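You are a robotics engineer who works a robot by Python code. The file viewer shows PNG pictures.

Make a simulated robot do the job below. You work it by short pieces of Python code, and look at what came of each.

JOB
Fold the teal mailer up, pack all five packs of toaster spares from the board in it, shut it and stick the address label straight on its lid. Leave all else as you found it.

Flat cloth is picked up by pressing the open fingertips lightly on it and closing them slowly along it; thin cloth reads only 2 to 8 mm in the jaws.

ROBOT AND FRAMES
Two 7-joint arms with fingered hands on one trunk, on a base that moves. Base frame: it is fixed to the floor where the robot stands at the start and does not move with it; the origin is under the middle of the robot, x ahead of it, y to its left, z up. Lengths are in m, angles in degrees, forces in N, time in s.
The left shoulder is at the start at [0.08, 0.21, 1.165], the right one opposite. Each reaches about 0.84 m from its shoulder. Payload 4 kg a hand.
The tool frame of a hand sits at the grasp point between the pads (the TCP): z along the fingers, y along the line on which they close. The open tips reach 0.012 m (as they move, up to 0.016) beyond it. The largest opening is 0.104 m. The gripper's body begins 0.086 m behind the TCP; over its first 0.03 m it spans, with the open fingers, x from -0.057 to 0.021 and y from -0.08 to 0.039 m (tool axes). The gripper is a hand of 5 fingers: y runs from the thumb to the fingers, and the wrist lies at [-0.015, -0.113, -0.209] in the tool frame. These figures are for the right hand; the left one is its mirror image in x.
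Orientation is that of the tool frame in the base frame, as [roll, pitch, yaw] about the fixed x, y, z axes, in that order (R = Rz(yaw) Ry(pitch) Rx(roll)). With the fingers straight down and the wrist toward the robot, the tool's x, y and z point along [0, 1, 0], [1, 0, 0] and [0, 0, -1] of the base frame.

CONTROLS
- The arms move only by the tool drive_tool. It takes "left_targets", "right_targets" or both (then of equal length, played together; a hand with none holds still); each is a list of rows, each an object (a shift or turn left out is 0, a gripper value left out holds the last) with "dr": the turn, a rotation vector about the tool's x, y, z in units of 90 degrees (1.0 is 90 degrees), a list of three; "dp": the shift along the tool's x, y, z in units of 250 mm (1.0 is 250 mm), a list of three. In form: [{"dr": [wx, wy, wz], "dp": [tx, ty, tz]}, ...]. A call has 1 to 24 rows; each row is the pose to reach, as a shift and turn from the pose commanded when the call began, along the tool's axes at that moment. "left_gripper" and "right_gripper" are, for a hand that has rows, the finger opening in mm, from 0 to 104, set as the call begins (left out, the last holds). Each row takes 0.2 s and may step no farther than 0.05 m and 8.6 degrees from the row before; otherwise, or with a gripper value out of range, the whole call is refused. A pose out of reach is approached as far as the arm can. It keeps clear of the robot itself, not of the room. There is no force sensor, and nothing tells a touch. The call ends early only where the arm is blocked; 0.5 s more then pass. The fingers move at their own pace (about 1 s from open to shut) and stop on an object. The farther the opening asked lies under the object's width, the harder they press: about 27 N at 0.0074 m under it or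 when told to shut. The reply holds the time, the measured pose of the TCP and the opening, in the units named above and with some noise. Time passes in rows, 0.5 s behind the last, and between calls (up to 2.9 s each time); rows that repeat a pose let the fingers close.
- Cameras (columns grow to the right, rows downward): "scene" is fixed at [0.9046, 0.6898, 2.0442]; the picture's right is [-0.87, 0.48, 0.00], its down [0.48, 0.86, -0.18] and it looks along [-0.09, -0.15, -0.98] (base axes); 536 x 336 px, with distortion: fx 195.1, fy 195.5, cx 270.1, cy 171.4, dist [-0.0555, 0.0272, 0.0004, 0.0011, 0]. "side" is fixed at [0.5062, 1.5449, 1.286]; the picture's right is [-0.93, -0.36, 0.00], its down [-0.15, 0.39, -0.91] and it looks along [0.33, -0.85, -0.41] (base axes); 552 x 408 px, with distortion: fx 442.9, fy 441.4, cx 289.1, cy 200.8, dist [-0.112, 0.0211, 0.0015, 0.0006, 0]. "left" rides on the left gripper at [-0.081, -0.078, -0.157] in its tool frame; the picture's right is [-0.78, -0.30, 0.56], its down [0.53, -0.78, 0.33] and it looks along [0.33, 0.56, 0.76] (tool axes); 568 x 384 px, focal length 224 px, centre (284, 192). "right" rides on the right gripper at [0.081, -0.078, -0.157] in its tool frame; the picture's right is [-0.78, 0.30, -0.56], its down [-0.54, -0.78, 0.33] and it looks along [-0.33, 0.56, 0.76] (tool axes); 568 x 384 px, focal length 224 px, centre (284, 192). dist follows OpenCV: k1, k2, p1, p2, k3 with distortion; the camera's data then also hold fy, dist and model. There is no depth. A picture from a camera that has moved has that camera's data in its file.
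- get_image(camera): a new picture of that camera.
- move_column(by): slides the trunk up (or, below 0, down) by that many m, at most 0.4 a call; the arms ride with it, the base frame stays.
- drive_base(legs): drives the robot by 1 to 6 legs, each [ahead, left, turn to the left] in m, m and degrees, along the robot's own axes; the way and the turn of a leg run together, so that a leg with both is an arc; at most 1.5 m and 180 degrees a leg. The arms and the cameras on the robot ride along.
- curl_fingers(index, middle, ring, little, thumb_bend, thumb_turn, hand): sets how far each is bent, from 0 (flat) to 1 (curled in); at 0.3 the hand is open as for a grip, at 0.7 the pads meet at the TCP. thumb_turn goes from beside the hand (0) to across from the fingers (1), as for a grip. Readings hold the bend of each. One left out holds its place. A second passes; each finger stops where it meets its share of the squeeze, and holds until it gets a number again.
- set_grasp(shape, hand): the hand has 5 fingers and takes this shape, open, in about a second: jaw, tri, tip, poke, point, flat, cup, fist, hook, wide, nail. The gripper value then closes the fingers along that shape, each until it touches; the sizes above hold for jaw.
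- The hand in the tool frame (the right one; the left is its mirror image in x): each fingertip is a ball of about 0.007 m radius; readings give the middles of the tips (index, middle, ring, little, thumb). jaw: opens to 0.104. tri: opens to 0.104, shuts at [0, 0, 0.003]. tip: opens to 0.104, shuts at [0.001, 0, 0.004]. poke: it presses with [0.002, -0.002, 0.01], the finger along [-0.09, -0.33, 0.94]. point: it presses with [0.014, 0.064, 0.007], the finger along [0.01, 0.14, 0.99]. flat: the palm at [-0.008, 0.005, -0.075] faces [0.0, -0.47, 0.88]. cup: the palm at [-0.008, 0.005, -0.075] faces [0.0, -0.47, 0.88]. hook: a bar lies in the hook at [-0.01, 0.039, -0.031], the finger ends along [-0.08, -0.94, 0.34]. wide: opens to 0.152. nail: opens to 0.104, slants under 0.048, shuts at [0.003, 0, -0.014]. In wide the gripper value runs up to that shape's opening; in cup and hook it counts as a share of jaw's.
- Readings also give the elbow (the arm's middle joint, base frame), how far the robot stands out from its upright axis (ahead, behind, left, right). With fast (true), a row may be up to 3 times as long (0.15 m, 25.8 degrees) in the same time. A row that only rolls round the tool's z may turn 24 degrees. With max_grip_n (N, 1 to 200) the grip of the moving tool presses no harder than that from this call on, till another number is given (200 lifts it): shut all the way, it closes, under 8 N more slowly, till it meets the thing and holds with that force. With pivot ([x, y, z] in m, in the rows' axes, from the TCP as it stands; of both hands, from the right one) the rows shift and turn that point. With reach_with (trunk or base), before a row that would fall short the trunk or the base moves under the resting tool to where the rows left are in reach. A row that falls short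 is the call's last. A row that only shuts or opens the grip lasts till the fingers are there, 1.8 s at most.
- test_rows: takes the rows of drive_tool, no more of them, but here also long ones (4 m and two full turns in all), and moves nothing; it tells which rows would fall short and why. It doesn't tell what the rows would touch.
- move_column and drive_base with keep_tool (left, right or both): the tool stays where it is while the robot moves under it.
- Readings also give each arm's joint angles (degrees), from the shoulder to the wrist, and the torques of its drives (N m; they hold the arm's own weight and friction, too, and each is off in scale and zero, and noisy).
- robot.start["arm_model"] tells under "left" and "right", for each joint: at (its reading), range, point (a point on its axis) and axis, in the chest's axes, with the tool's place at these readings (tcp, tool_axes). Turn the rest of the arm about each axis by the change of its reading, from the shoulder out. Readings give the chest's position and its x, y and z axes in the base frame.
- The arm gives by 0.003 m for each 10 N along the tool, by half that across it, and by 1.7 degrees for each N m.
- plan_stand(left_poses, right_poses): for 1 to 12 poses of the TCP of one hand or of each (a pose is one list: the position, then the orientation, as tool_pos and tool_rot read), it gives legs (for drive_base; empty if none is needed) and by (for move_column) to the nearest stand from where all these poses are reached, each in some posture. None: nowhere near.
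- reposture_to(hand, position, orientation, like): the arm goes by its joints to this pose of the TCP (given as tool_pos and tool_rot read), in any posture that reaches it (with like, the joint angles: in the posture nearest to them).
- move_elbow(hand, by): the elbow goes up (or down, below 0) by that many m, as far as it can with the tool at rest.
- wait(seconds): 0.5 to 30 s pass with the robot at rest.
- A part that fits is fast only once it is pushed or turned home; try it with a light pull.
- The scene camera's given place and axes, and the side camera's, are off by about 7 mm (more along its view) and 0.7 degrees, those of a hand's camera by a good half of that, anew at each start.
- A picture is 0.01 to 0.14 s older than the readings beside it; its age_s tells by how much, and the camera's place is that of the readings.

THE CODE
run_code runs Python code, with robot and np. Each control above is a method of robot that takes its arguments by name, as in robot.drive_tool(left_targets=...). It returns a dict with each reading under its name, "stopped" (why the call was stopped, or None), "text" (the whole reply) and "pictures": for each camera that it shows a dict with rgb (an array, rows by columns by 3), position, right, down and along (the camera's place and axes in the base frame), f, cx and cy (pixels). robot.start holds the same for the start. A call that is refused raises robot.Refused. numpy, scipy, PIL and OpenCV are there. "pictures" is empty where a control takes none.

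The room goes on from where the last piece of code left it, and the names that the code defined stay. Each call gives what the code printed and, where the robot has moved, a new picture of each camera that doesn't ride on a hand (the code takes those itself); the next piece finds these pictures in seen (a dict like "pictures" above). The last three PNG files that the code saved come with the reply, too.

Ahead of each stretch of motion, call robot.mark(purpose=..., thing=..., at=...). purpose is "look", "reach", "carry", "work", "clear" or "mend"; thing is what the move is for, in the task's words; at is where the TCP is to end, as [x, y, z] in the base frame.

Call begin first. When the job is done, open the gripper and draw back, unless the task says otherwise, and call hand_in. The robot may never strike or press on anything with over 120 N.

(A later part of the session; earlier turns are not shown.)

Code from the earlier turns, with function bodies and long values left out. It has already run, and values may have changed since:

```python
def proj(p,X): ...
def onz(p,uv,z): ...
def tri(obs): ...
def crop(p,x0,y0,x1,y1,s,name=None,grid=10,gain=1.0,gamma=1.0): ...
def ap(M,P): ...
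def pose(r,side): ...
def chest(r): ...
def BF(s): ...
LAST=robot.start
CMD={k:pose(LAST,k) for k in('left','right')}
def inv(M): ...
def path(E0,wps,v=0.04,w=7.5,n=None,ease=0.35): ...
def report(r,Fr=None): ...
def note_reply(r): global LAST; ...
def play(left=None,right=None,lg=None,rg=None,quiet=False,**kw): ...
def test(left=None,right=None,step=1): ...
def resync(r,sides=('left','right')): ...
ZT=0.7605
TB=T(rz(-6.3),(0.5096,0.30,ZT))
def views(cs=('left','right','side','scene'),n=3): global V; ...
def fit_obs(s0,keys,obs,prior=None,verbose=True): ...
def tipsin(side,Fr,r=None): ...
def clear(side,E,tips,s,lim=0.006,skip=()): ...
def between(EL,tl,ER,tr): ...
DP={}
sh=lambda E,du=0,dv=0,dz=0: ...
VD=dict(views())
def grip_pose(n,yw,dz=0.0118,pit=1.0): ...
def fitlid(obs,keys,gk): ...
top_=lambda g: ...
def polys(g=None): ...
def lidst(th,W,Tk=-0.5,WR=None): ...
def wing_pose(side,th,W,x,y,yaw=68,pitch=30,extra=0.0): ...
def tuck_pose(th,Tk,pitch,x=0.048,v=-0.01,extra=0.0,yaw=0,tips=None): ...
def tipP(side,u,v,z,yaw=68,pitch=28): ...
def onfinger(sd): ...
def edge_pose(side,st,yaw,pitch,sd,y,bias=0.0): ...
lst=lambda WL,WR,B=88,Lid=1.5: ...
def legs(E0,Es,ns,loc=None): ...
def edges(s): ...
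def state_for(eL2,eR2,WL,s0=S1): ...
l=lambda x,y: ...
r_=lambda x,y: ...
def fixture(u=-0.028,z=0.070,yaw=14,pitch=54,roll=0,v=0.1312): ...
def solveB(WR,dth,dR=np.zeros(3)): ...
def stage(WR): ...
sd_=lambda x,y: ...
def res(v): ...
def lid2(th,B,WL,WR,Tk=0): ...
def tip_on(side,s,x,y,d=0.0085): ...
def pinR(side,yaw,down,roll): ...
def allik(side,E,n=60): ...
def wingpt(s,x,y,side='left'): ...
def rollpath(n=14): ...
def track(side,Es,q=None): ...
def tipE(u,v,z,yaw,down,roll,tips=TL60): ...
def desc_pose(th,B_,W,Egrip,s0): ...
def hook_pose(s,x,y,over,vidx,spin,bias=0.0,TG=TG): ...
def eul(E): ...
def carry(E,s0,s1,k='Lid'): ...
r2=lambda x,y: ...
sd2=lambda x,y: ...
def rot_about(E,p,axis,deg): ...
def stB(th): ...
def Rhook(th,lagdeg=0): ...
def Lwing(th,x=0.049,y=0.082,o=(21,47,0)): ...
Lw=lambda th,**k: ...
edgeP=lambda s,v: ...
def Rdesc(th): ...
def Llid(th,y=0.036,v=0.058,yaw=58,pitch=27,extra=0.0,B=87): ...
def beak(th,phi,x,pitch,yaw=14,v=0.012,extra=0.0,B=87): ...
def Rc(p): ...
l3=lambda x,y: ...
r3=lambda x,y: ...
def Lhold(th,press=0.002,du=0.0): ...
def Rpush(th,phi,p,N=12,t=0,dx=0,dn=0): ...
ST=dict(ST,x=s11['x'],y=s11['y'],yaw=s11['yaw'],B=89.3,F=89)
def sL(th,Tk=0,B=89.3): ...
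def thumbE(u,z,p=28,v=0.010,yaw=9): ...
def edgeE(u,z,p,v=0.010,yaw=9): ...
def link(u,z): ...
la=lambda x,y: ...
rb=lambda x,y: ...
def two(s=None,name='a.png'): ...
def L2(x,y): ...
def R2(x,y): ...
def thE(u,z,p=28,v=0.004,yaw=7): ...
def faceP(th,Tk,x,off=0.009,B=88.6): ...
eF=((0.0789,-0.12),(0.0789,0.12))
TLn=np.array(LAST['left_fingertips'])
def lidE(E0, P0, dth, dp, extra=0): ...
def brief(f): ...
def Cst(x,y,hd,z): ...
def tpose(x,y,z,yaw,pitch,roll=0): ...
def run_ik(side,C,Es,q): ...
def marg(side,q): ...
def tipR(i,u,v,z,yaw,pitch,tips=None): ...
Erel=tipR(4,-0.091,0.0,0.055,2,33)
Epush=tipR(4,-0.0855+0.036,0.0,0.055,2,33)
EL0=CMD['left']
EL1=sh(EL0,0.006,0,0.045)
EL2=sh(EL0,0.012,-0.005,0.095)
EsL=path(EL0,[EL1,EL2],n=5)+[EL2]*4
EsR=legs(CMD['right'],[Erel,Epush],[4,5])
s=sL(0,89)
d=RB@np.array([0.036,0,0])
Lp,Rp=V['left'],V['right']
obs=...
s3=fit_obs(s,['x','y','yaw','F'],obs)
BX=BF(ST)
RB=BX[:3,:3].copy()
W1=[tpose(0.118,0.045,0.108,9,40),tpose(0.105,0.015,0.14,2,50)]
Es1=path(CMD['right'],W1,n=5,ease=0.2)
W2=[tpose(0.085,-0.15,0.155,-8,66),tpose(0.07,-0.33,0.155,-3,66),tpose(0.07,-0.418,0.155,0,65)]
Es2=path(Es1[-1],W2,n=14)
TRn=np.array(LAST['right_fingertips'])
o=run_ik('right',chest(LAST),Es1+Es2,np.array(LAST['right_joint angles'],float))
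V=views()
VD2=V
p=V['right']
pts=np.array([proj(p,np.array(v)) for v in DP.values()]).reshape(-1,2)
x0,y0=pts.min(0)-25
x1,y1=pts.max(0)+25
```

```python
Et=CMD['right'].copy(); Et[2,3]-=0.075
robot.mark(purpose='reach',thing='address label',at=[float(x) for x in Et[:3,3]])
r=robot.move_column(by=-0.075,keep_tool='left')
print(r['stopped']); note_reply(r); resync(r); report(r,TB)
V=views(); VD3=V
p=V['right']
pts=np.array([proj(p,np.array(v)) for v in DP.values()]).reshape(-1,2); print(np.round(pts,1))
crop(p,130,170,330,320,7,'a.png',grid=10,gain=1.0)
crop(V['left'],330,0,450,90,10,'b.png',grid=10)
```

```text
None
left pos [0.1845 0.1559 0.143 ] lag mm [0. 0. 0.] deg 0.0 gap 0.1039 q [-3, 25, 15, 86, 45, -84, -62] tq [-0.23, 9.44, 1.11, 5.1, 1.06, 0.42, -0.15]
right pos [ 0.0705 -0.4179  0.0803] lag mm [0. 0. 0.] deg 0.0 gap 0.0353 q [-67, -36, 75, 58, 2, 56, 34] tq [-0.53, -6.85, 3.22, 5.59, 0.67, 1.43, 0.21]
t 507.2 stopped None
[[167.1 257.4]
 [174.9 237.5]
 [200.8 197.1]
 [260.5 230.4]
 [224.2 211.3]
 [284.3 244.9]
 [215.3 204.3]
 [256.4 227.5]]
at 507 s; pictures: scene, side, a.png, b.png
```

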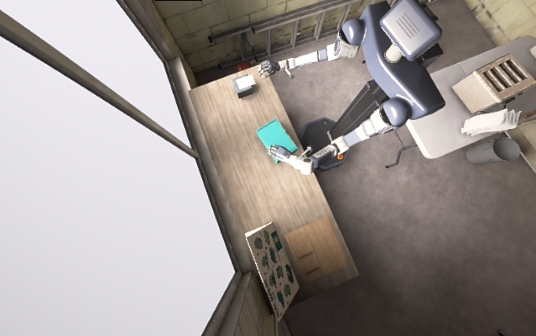

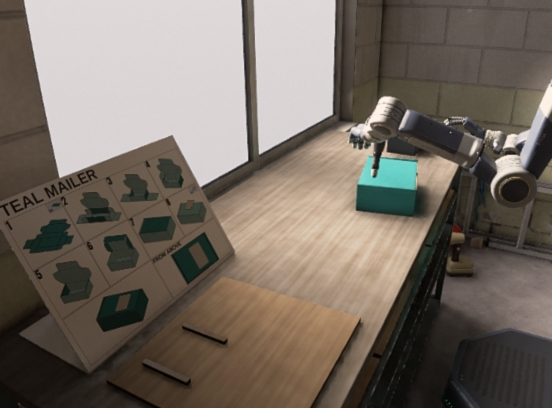

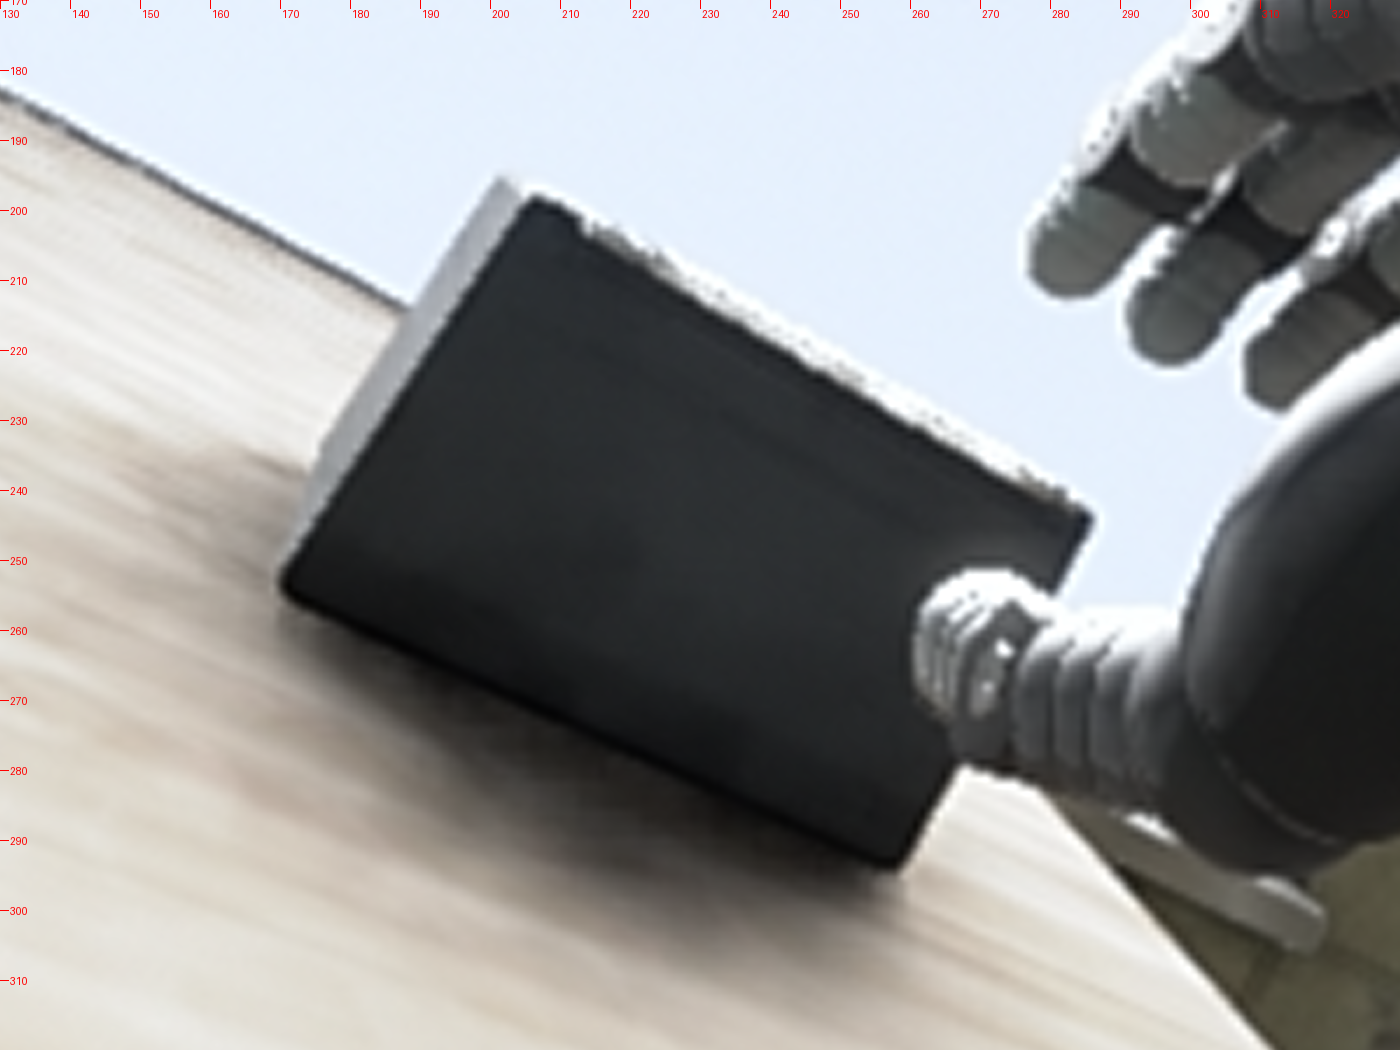

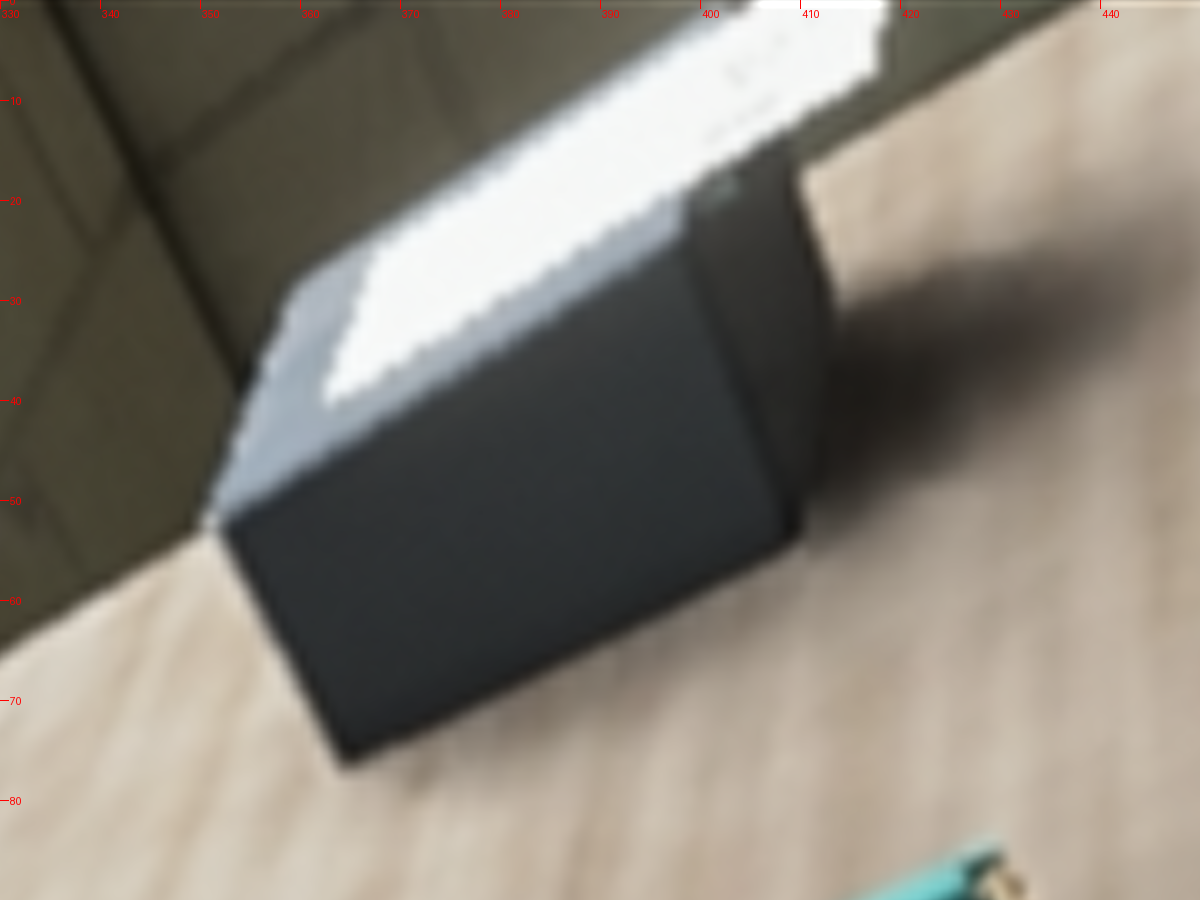

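```python
def tt(obs):
    X=tri(obs); X=X[0] if isinstance(X,tuple) else X
    return np.round(ap(inv(TB),X)[0],4), [np.round(np.array(proj(p,X)).ravel()-np.array(uv),1).tolist() for p,uv in obs]
print('lFL',tt([(VD2['right'],(185.1,274.2)),(VD3['left'],(417.35,6.85)),(VD['right'],(204.2,322.3))]))
print('lFL2',tt([(VD2['right'],(185.1,274.2)),(VD3['left'],(417.35,6.85))]))
print('bFL',tt([(VD2['right'],(126.3,319.8)),(VD3['right'],(169.4,254.0)),(VD3['left'],(409.8,53.0)),(VD['right'],(193.0,327.5))]))
print('tFL',tt([(VD2['right'],(166.4,256.0)),(VD3['right'],(205.6,197.4)),(VD3['left'],(398.0,23.0)),(VD['right'],(218.4,300.0))]))
print('tFR',tt([(VD2['right'],(256.0,295.5)),(VD3['right'],(285.8,242.8))]))
print('cam z',ap(inv(TB),VD3['right']['position']))
for zz in (0.072,0.074,0.076):
    print(zz,np.round(ap(inv(TB),onz(VD2['right'],(185.1,274.2),ZT+zz)),4),np.round(ap(inv(TB),onz(VD2['right'],(250.4,302.1),ZT+zz)),4),np.round(ap(inv(TB),onz(VD3['left'],(361.75,40.05),ZT+zz)),4),np.round(ap(inv(TB),onz(VD3['left'],(417.35,6.85),ZT+zz)),4))
tp=np.array(LAST['right_fingertips']); Er=pose(LAST,'right')
print([np.round(np.array(proj(VD3['right'],ap(Er,t)[0])).ravel(),1).tolist() for t in tp])
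```

```text
lFL (array([ 0.1341, -0.3801,  0.0742]), [[-1.0, 0.8], [-0.1, -0.5], [0.3, -0.0]])
lFL2 (array([ 0.1344, -0.3804,  0.0742]), [[-0.8, 0.8], [-0.3, -0.4]])
bFL (array([ 0.1671, -0.3602,  0.0032]), [[0.4, -0.7], [-0.0, 0.7], [0.2, -0.0], [0.1, -0.3]])
tFL (array([ 0.1686, -0.3592,  0.0737]), [[0.3, -0.0], [-0.4, 0.7], [-0.2, -0.3], [-0.2, -0.3]])
tFR (array([ 0.1644, -0.4738,  0.0756]), [[-0.2, -0.1], [0.2, 0.1]])
cam z [[-0.1005 -0.34    0.0777]]
0.072 [[ 0.1442 -0.3823  0.072 ]] [[ 0.1456 -0.4625  0.072 ]] [[ 0.2539 -0.3921  0.072 ]] [[ 0.1348 -0.3841  0.072 ]]
0.074 [[ 0.138  -0.3812  0.074 ]] [[ 0.1394 -0.4594  0.074 ]] [[ 0.2518 -0.3858  0.074 ]] [[ 0.1338 -0.3779  0.074 ]]
0.076 [[ 0.1318 -0.3801  0.076 ]] [[ 0.1331 -0.4563  0.076 ]] [[ 0.2496 -0.3795  0.076 ]] [[ 0.1329 -0.3716  0.076 ]]
[[280.7, 206.7], [295.4, 216.7], [312.4, 223.2], [332.6, 224.8], [268.6, 264.1]]
at 507 s; pictures: none, as the robot has not moved
```

```python
Eg=tpose(0.1465,-0.419,0.0735,0,70)
Es=path(CMD['right'],[tpose(0.115,-0.419,0.075,0,69),Eg],n=5)
o=run_ik('right',chest(LAST),Es,np.array(LAST['right_joint angles'],float)); print(np.round(o[-1][0]),o[-1][1])
robot.mark(purpose='reach',thing='address label',at=[float(x) for x in Eg[:3,3]])
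r=play(right=Es); report(LAST,TB)
V=views(); VD4=V
crop(V['right'],160,140,380,320,6,'a.png',grid=10)
crop(V['left'],330,0,480,90,8,'b.png',grid=10)
crop(V['scene'],220,55,300,115,12,'c.png',grid=10)
print(np.round(tipsin('right',TB),4).tolist())
```

```text
[-96. -34.  93.  40.  11.  63.  28.] 1.1242815188677668e-05
reply: ["right joints allow a turn about the tool's z of: [70.0, -210.0]"]
left pos [0.0538 0.0951 0.1426] lag mm [ 0.2 -0.  -0.4] deg 0.0 gap 0.1039 q [-3, 25, 15, 86, 45, -84, -62] tq [-0.38, 9.09, 0.7, 5.45, 1.05, 0.44, -0.12]
right pos [-0.0963 -0.4602  0.0719] lag mm [ 2.4  0.3 -1.6] deg 0.2 gap 0.0353 q [-96, -35, 93, 40, 12, 63, 28] tq [0.3, -8.98, 2.81, 5.77, 0.58, 1.45, 0.14]
t 508.5 stopped None
left pos [0.1847 0.1559 0.1426] lag mm [ 0.2  0.  -0.4] deg 0.0 gap 0.1039 q [-3, 25, 15, 86, 45, -84, -62] tq [-0.38, 9.09, 0.7, 5.45, 1.05, 0.44, -0.12]
right pos [ 0.1488 -0.4182  0.0719] lag mm [ 2.3  0.8 -1.6] deg 0.2 gap 0.0353 q [-96, -35, 93, 40, 12, 63, 28] tq [0.3, -8.98, 2.81, 5.77, 0.58, 1.45, 0.14]
t 508.5 stopped None
[[0.1607, -0.4118, 0.094], [0.1612, -0.4294, 0.0935], [0.158, -0.4466, 0.0964], [0.1466, -0.4596, 0.1028], [0.1424, -0.418, 0.047]]
at 508 s; pictures: scene, side, a.png, b.png, c.png
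```

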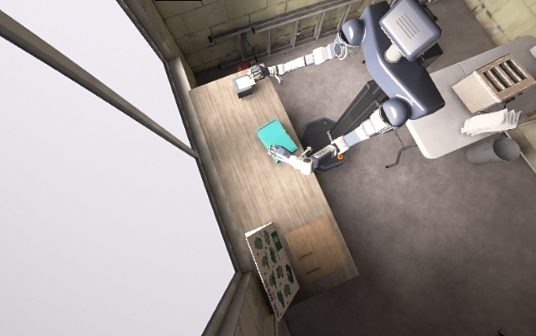

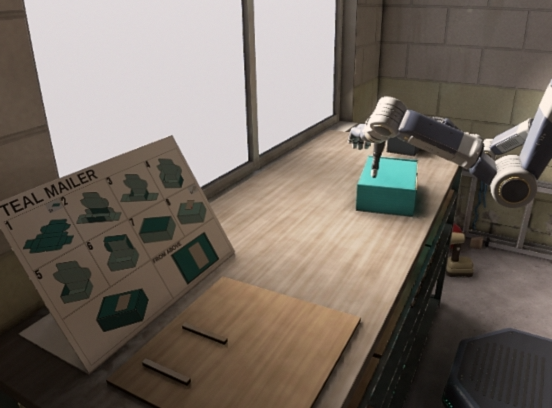

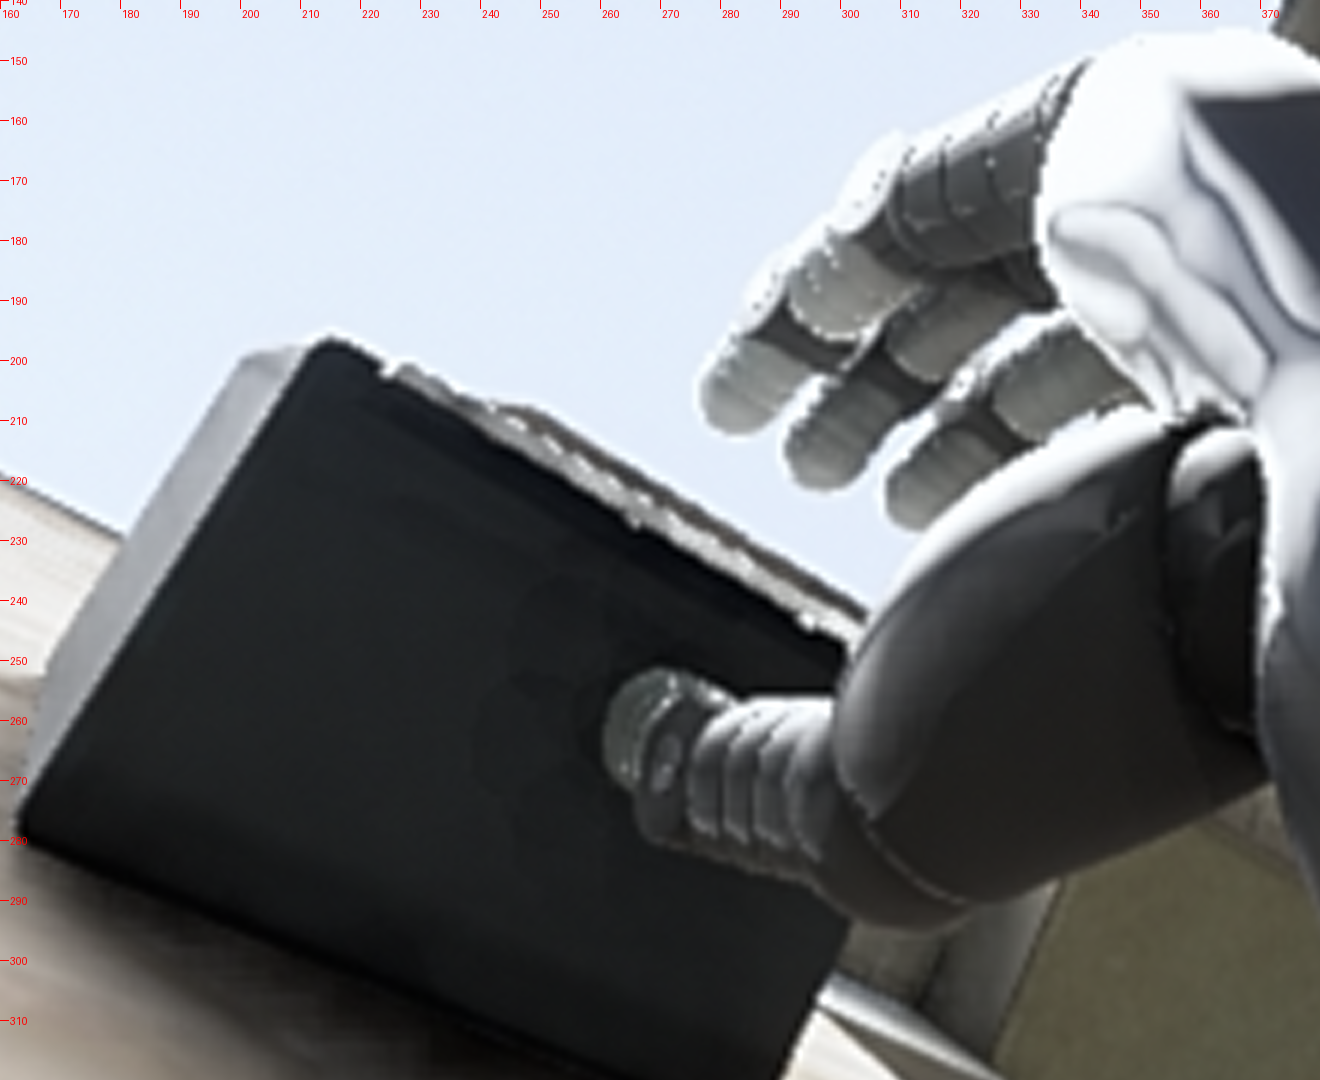

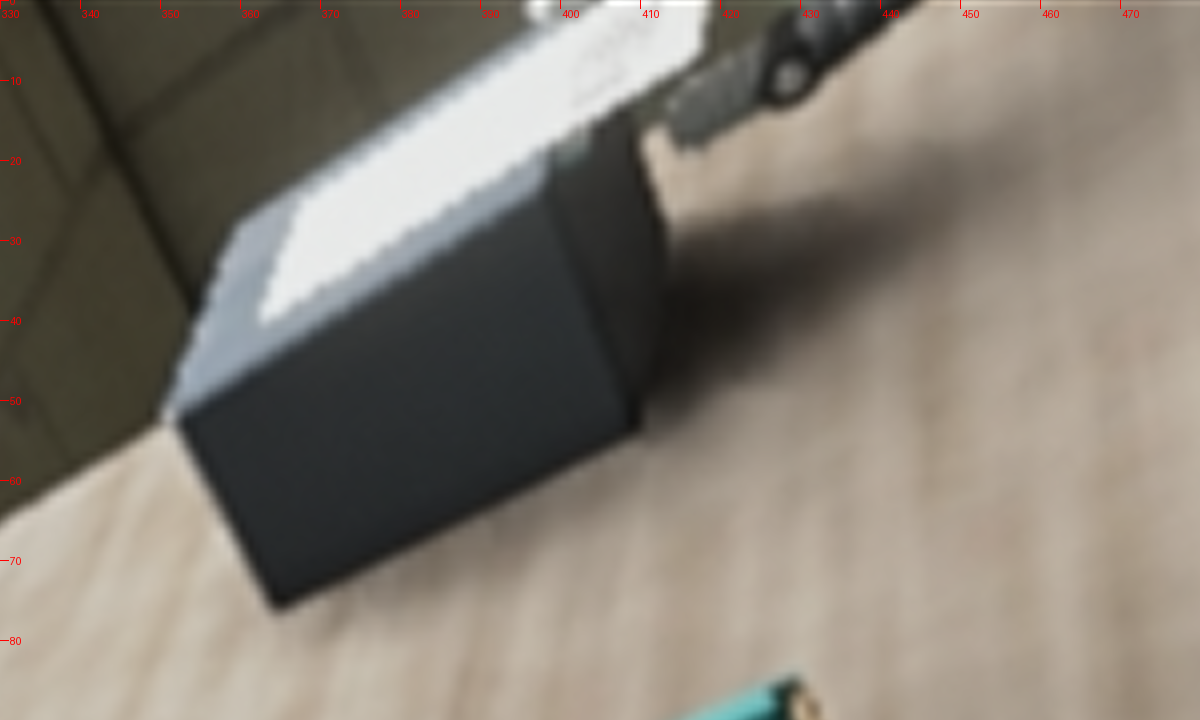

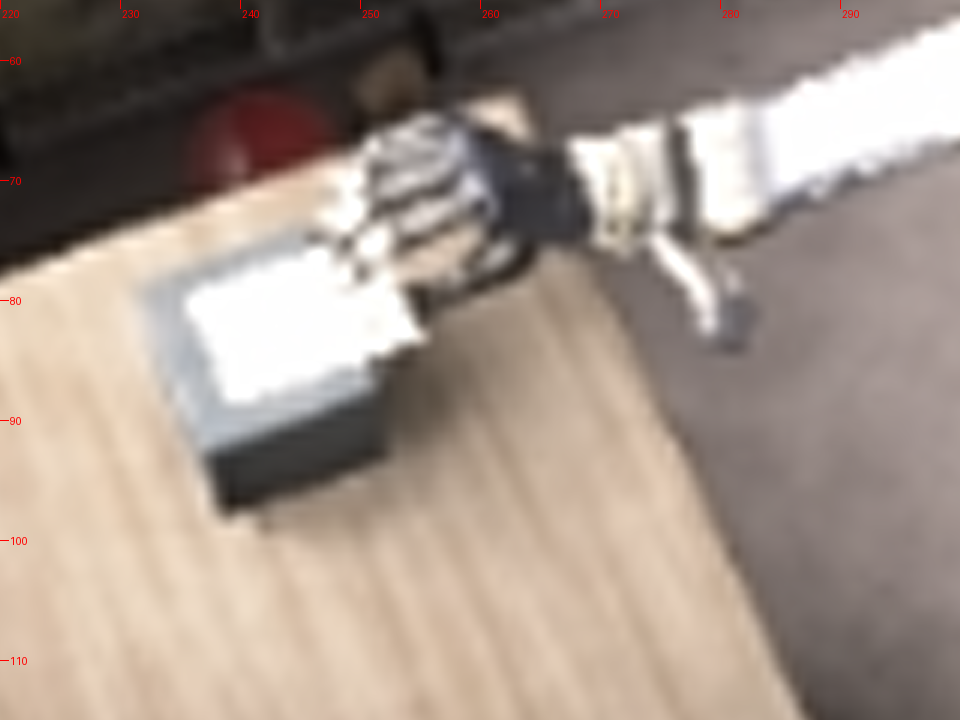

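```python
robot.mark(purpose='reach',thing='address label',at=[float(x) for x in Eg[:3,3]])
r=play(right=[CMD['right']],rg=0,max_grip_n=10); report(LAST,TB)
V=views()
crop(V['right'],160,140,380,320,6,'a.png',grid=10)
crop(V['left'],330,0,480,90,8,'b.png',grid=10)
print(np.round(tipsin('right',TB),4).tolist(),LAST['right_fingertips'],LAST['right_bend'])
```

```text
reply: ["right joints allow a turn about the tool's z of: [70.0, -210.0]"]
left pos [0.0528 0.0962 0.1417] lag mm [-0.8  1.1 -1.3] deg 0.0 gap 0.1039 q [-3, 25, 15, 86, 45, -84, -62] tq [-0.43, 9.5, 0.53, 5.4, 0.99, 0.5, -0.13]
right pos [-0.0978 -0.4611  0.0745] lag mm [ 0.9 -0.5  1. ] deg 0.2 gap 0.001 q [-96, -35, 93, 40, 11, 63, 28] tq [-0.33, -8.57, 2.17, 3.41, 0.3, 0.95, 0.17]
t 510.2 stopped None
left pos [0.1835 0.1568 0.1417] lag mm [-1.   0.9 -1.3] deg 0.0 gap 0.1039 q [-3, 25, 15, 86, 45, -84, -62] tq [-0.43, 9.5, 0.53, 5.4, 0.99, 0.5, -0.13]
right pos [ 0.1475 -0.4193  0.0745] lag mm [ 1.  -0.3  1. ] deg 0.2 gap 0.001 q [-96, -35, 93, 40, 11, 63, 28] tq [-0.33, -8.57, 2.17, 3.41, 0.3, 0.95, 0.17]
t 510.2 stopped None
[[0.154, -0.4137, 0.0793], [0.1544, -0.43, 0.0807], [0.1503, -0.4473, 0.08], [0.1377, -0.4627, 0.0822], [0.1461, -0.4194, 0.0672]] [[0.0057, 0.0067, 0.0044], [-0.0106, 0.0082, 0.0044], [-0.0279, 0.0062, 0.0008], [-0.0434, 0.004, -0.0117], [-0.0001, -0.0073, 0.0012]] [0.69, 0.69, 0.7, 0.71, 0.71, 1.0]
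at 510 s; pictures: scene, side, a.png, b.png
```

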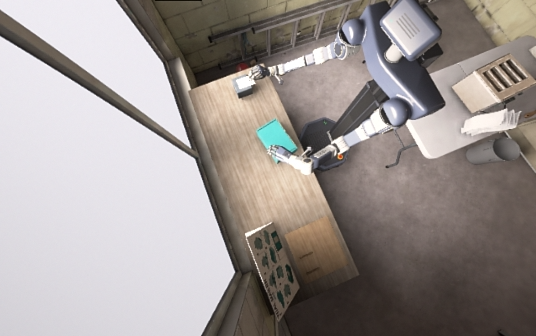

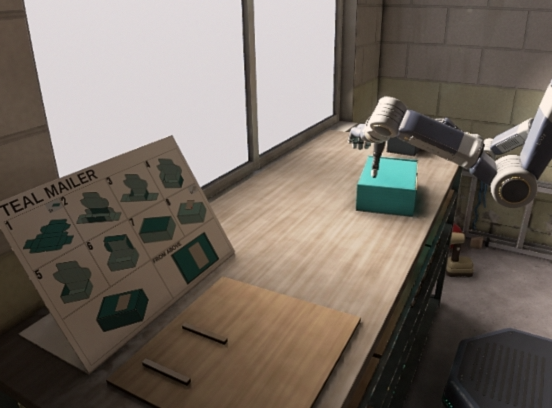

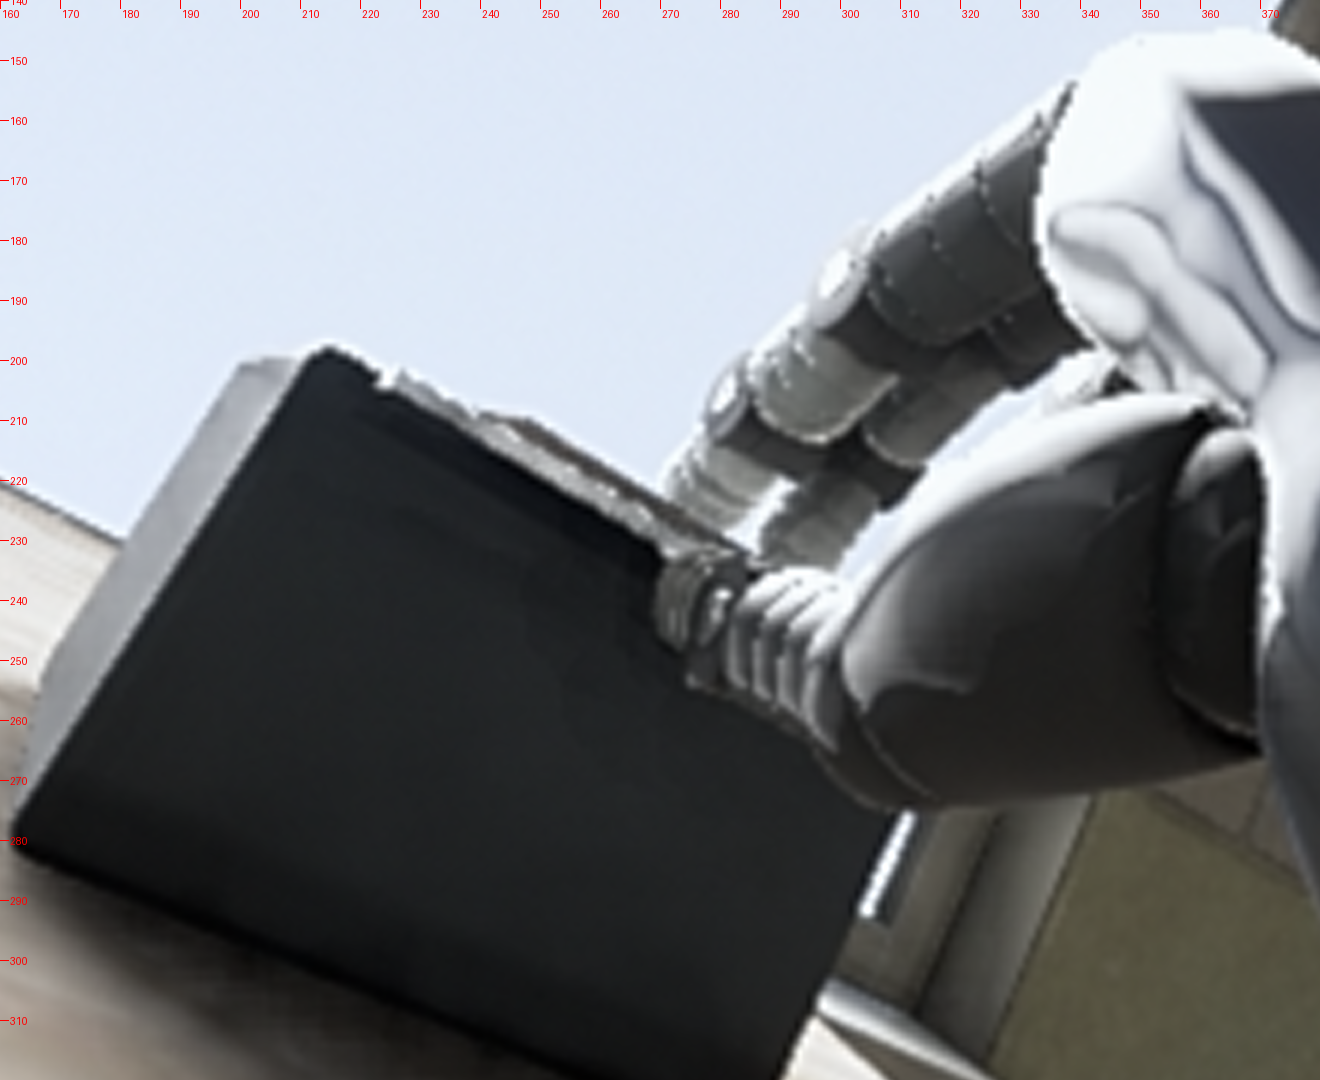

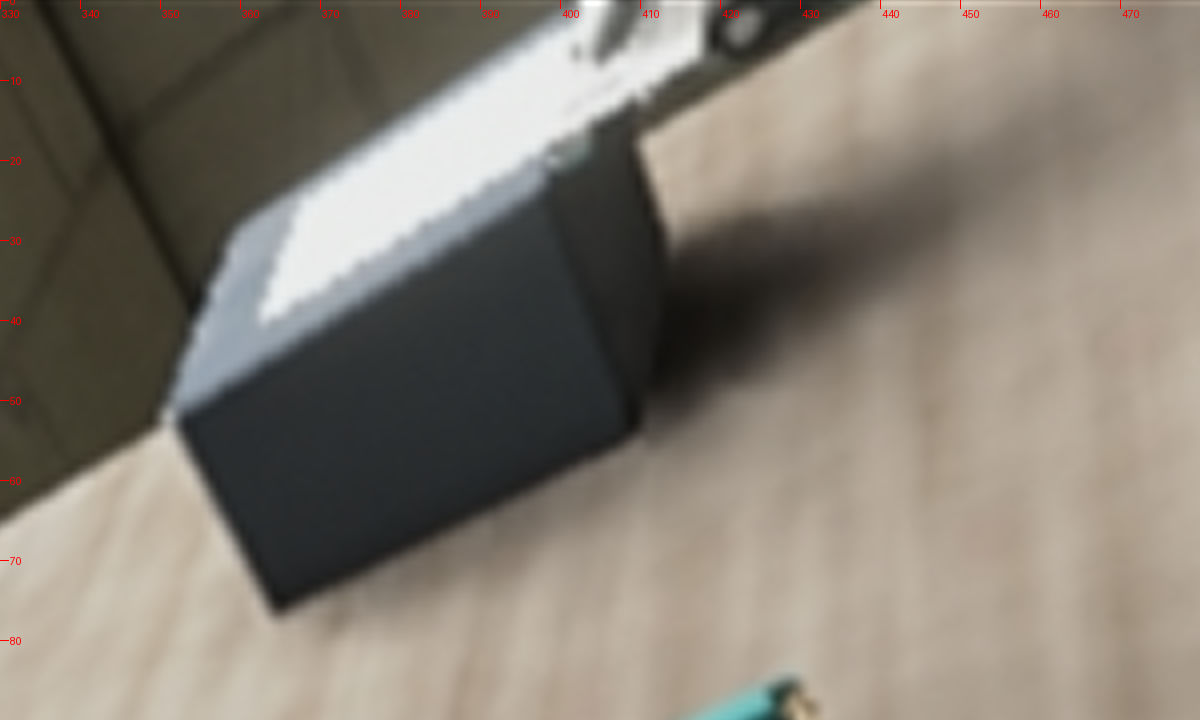

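```python
E1=tpose(0.145,-0.419,0.092,0,70)
Es=path(CMD['right'],[E1],n=4)
robot.mark(purpose='carry',thing='address label',at=[float(x) for x in E1[:3,3]])
r=play(right=Es); report(LAST,TB)
V=views()
crop(V['right'],140,140,380,340,5.5,'a.png',grid=10)
crop(V['left'],330,0,480,90,8,'b.png',grid=10)
crop(V['scene'],220,55,300,115,12,'c.png',grid=10)
print(np.round(tipsin('right',TB),4).tolist(),LAST['right_fingertips'],LAST['right_bend'])
```

```text
reply: ["right joints allow a turn about the tool's z of: [70.0, -220.0]"]
left pos [0.0528 0.0958 0.1415] lag mm [-0.7  0.7 -1.5] deg 0.1 gap 0.1039 q [-3, 25, 15, 86, 45, -84, -62] tq [-0.54, 10.03, 0.92, 5.12, 1.0, 0.52, -0.13]
right pos [-0.1003 -0.4616  0.092 ] lag mm [-0.2 -1.3  0. ] deg 0.3 gap 0.0 q [-91, -35, 90, 46, 10, 59, 29] tq [-0.56, -9.26, 2.87, 5.42, 0.53, 1.61, 0.22]
t 511.4 stopped None
left pos [0.1836 0.1564 0.1415] lag mm [-0.9  0.5 -1.5] deg 0.1 gap 0.1039 q [-3, 25, 15, 86, 45, -84, -62] tq [-0.54, 10.03, 0.92, 5.12, 1.0, 0.52, -0.13]
right pos [ 0.1451 -0.4203  0.092 ] lag mm [ 0.1 -1.3  0. ] deg 0.3 gap 0.0 q [-91, -35, 90, 46, 10, 59, 29] tq [-0.56, -9.26, 2.87, 5.42, 0.53, 1.61, 0.22]
t 511.4 stopped None
[[0.1508, -0.4142, 0.0962], [0.1519, -0.4311, 0.097], [0.146, -0.4471, 0.0952], [0.1346, -0.4632, 0.0993], [0.1467, -0.4203, 0.0874]] [[0.0062, 0.0059, 0.0039], [-0.0107, 0.0071, 0.0047], [-0.0268, 0.0034, -0.0002], [-0.0429, 0.0034, -0.0123], [0.0, -0.0038, 0.0031]] [0.7, 0.7, 0.71, 0.71, 0.71, 1.0]
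at 511 s; pictures: scene, side, a.png, b.png, c.png
```

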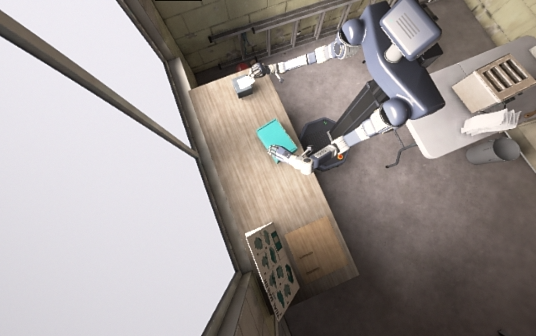

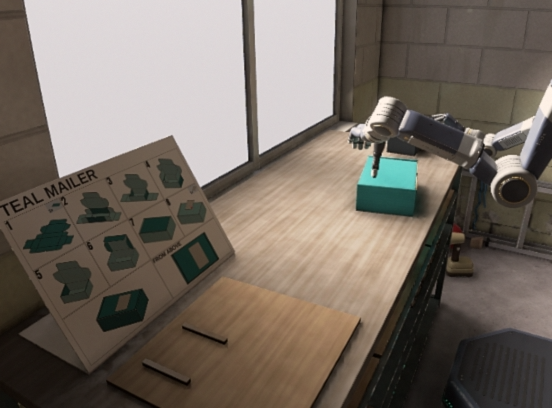

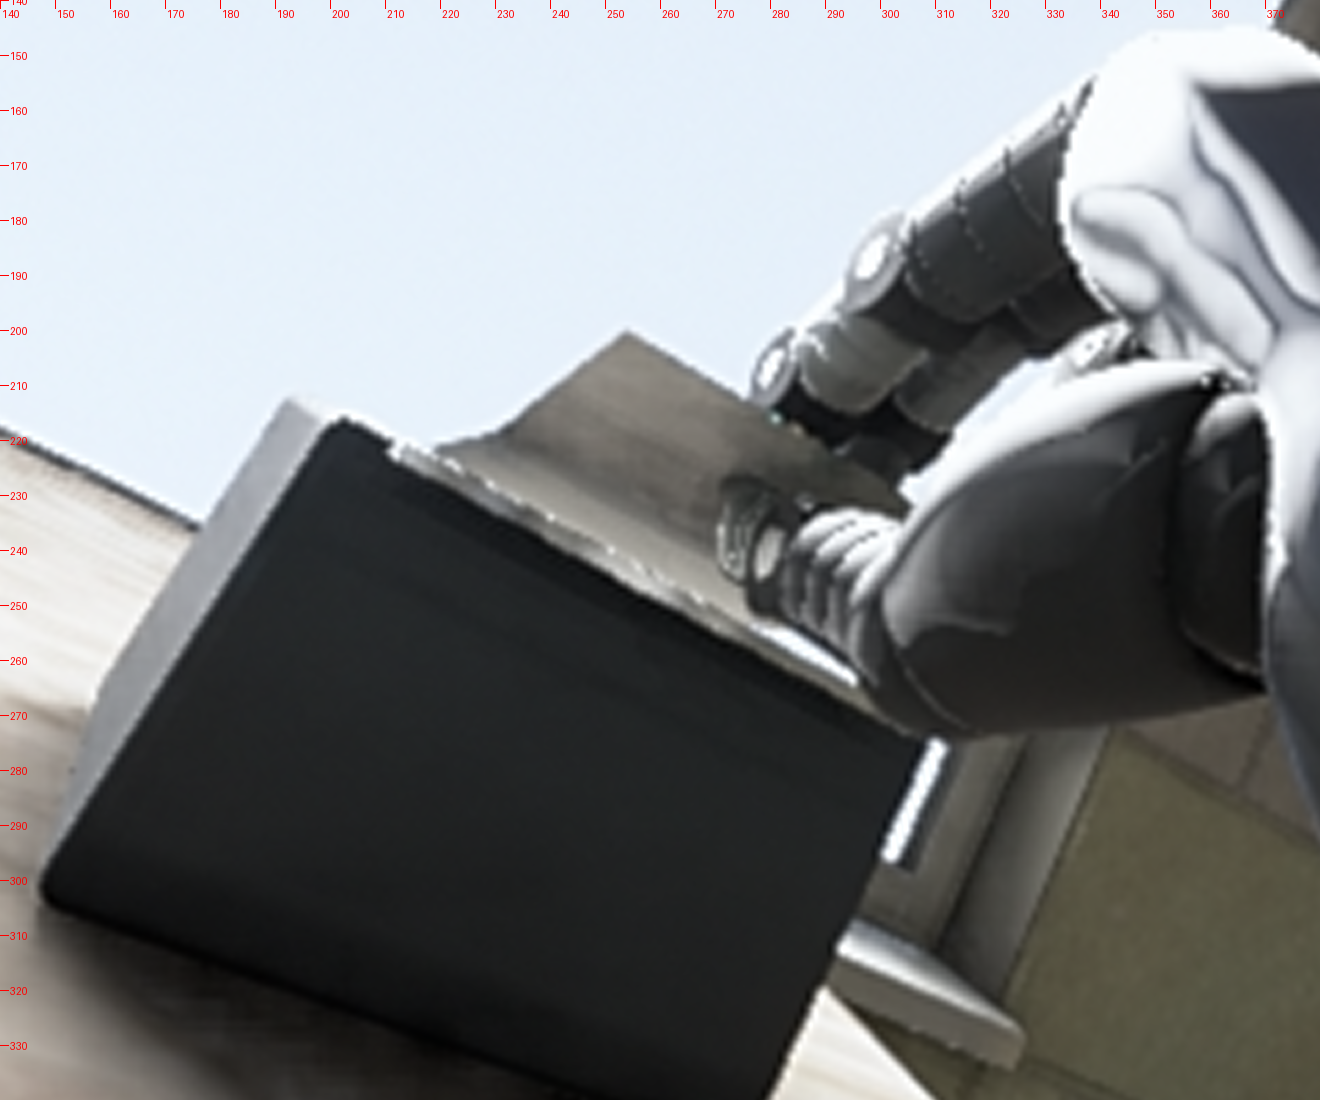

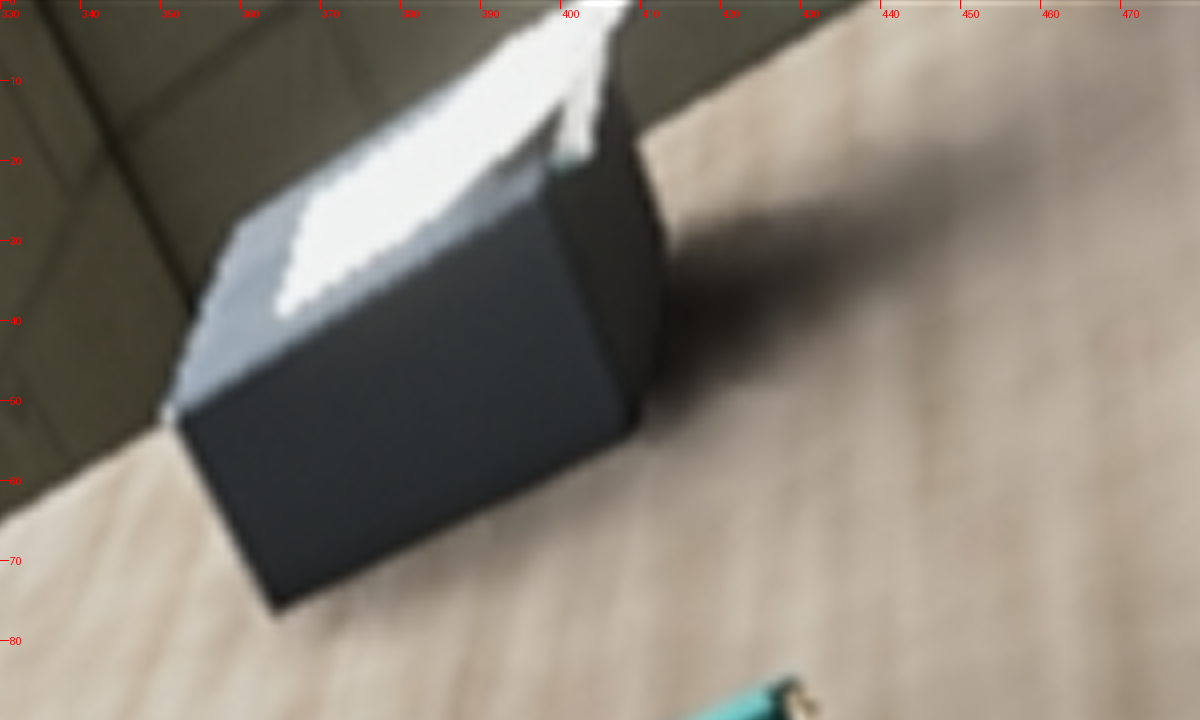

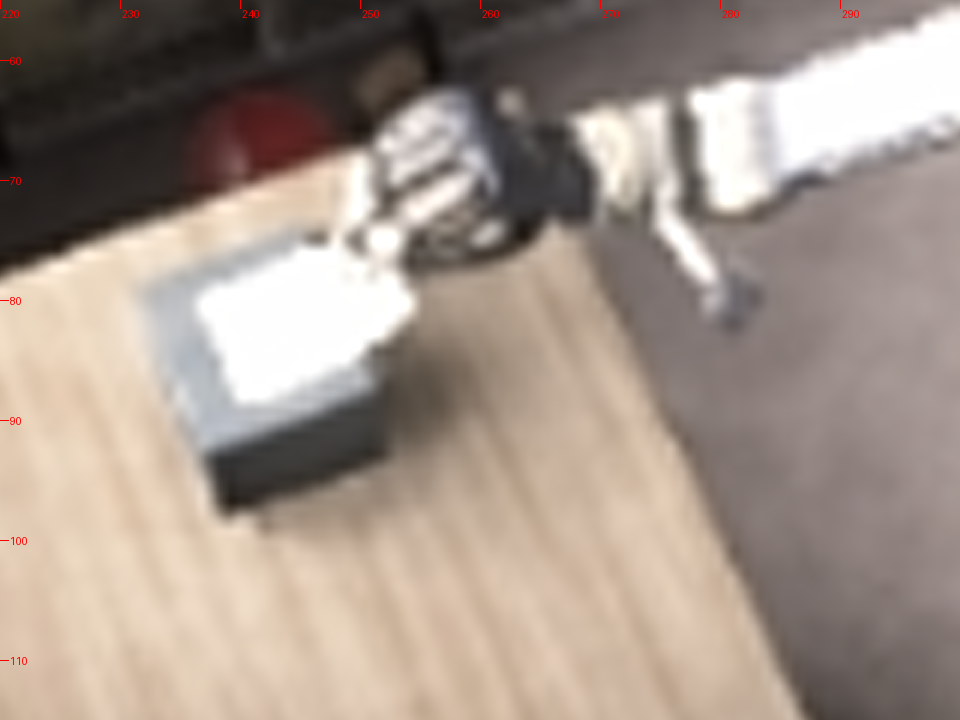

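```python
W=[tpose(0.14,-0.418,0.14,0,73),tpose(0.13,-0.385,0.185,1,77),tpose(0.12,-0.30,0.195,4,79),tpose(0.115,-0.20,0.195,7,80)]
Es=path(CMD['right'],W,n=13)
o=run_ik('right',chest(LAST),Es,np.array(LAST['right_joint angles'],float)); print([np.round(t[0]).astype(int).tolist() for t in o[::3]],max(t[1] for t in o))
robot.mark(purpose='carry',thing='address label',at=[float(x) for x in Es[-1][:3,3]])
r=play(right=Es); report(LAST,TB)
V=views(); VL1=V
crop(V['right'],140,140,380,340,5.5,'a.png',grid=10)
crop(V['left'],230,0,480,160,5.5,'b.png',grid=10)
crop(V['scene'],230,70,320,160,10,'c.png',grid=10)
print(np.round(tipsin('right',TB),4).tolist(),LAST['right_fingertips'],LAST['right_bend'])
```

```text
[[-89, -35, 90, 50, 9, 57, 29], [-78, -35, 85, 65, 8, 52, 31], [-66, -30, 75, 77, 4, 49, 28], [-54, -26, 59, 85, 3, 47, 21], [-48, -23, 46, 88, 4, 46, 14]] 6.131398247726392e-06
reply: ["right joints allow a turn about the tool's z of: [140.0, -190.0]"]
left pos [0.053  0.0962 0.1416] lag mm [-0.6  1.1 -1.4] deg 0.1 gap 0.1039 q [-3, 25, 15, 86, 45, -84, -61] tq [-0.4, 9.55, 0.69, 5.06, 1.03, 0.5, -0.12]
right pos [-0.0843 -0.2404  0.1966] lag mm [ 1.5 -0.7  1.6] deg 0.2 gap 0.0009 q [-48, -24, 46, 89, 4, 45, 15] tq [-0.63, -0.99, 2.23, 7.91, 0.14, 1.69, 0.24]
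t 514.5 stopped None
left pos [0.1837 0.1568 0.1416] lag mm [-0.8  0.9 -1.4] deg 0.1 gap 0.1039 q [-3, 25, 15, 86, 45, -84, -61] tq [-0.4, 9.55, 0.69, 5.06, 1.03, 0.5, -0.12]
right pos [ 0.1166 -0.2004  0.1966] lag mm [ 1.6 -0.4  1.6] deg 0.2 gap 0.0009 q [-48, -24, 46, 89, 4, 45, 15] tq [-0.63, -0.99, 2.23, 7.91, 0.14, 1.69, 0.24]
t 514.5 stopped None
[[0.1207, -0.1937, 0.2018], [0.1223, -0.2108, 0.2019], [0.1202, -0.227, 0.1999], [0.1103, -0.2444, 0.2019], [0.1175, -0.2002, 0.1917]] [[0.0062, 0.0059, 0.0039], [-0.011, 0.006, 0.0034], [-0.0268, 0.0034, -0.0002], [-0.0429, 0.0034, -0.0123], [0.0001, -0.0047, 0.0018]] [0.7, 0.7, 0.71, 0.71, 0.71, 1.0]
at 515 s; pictures: scene, side, a.png, b.png, c.png
```

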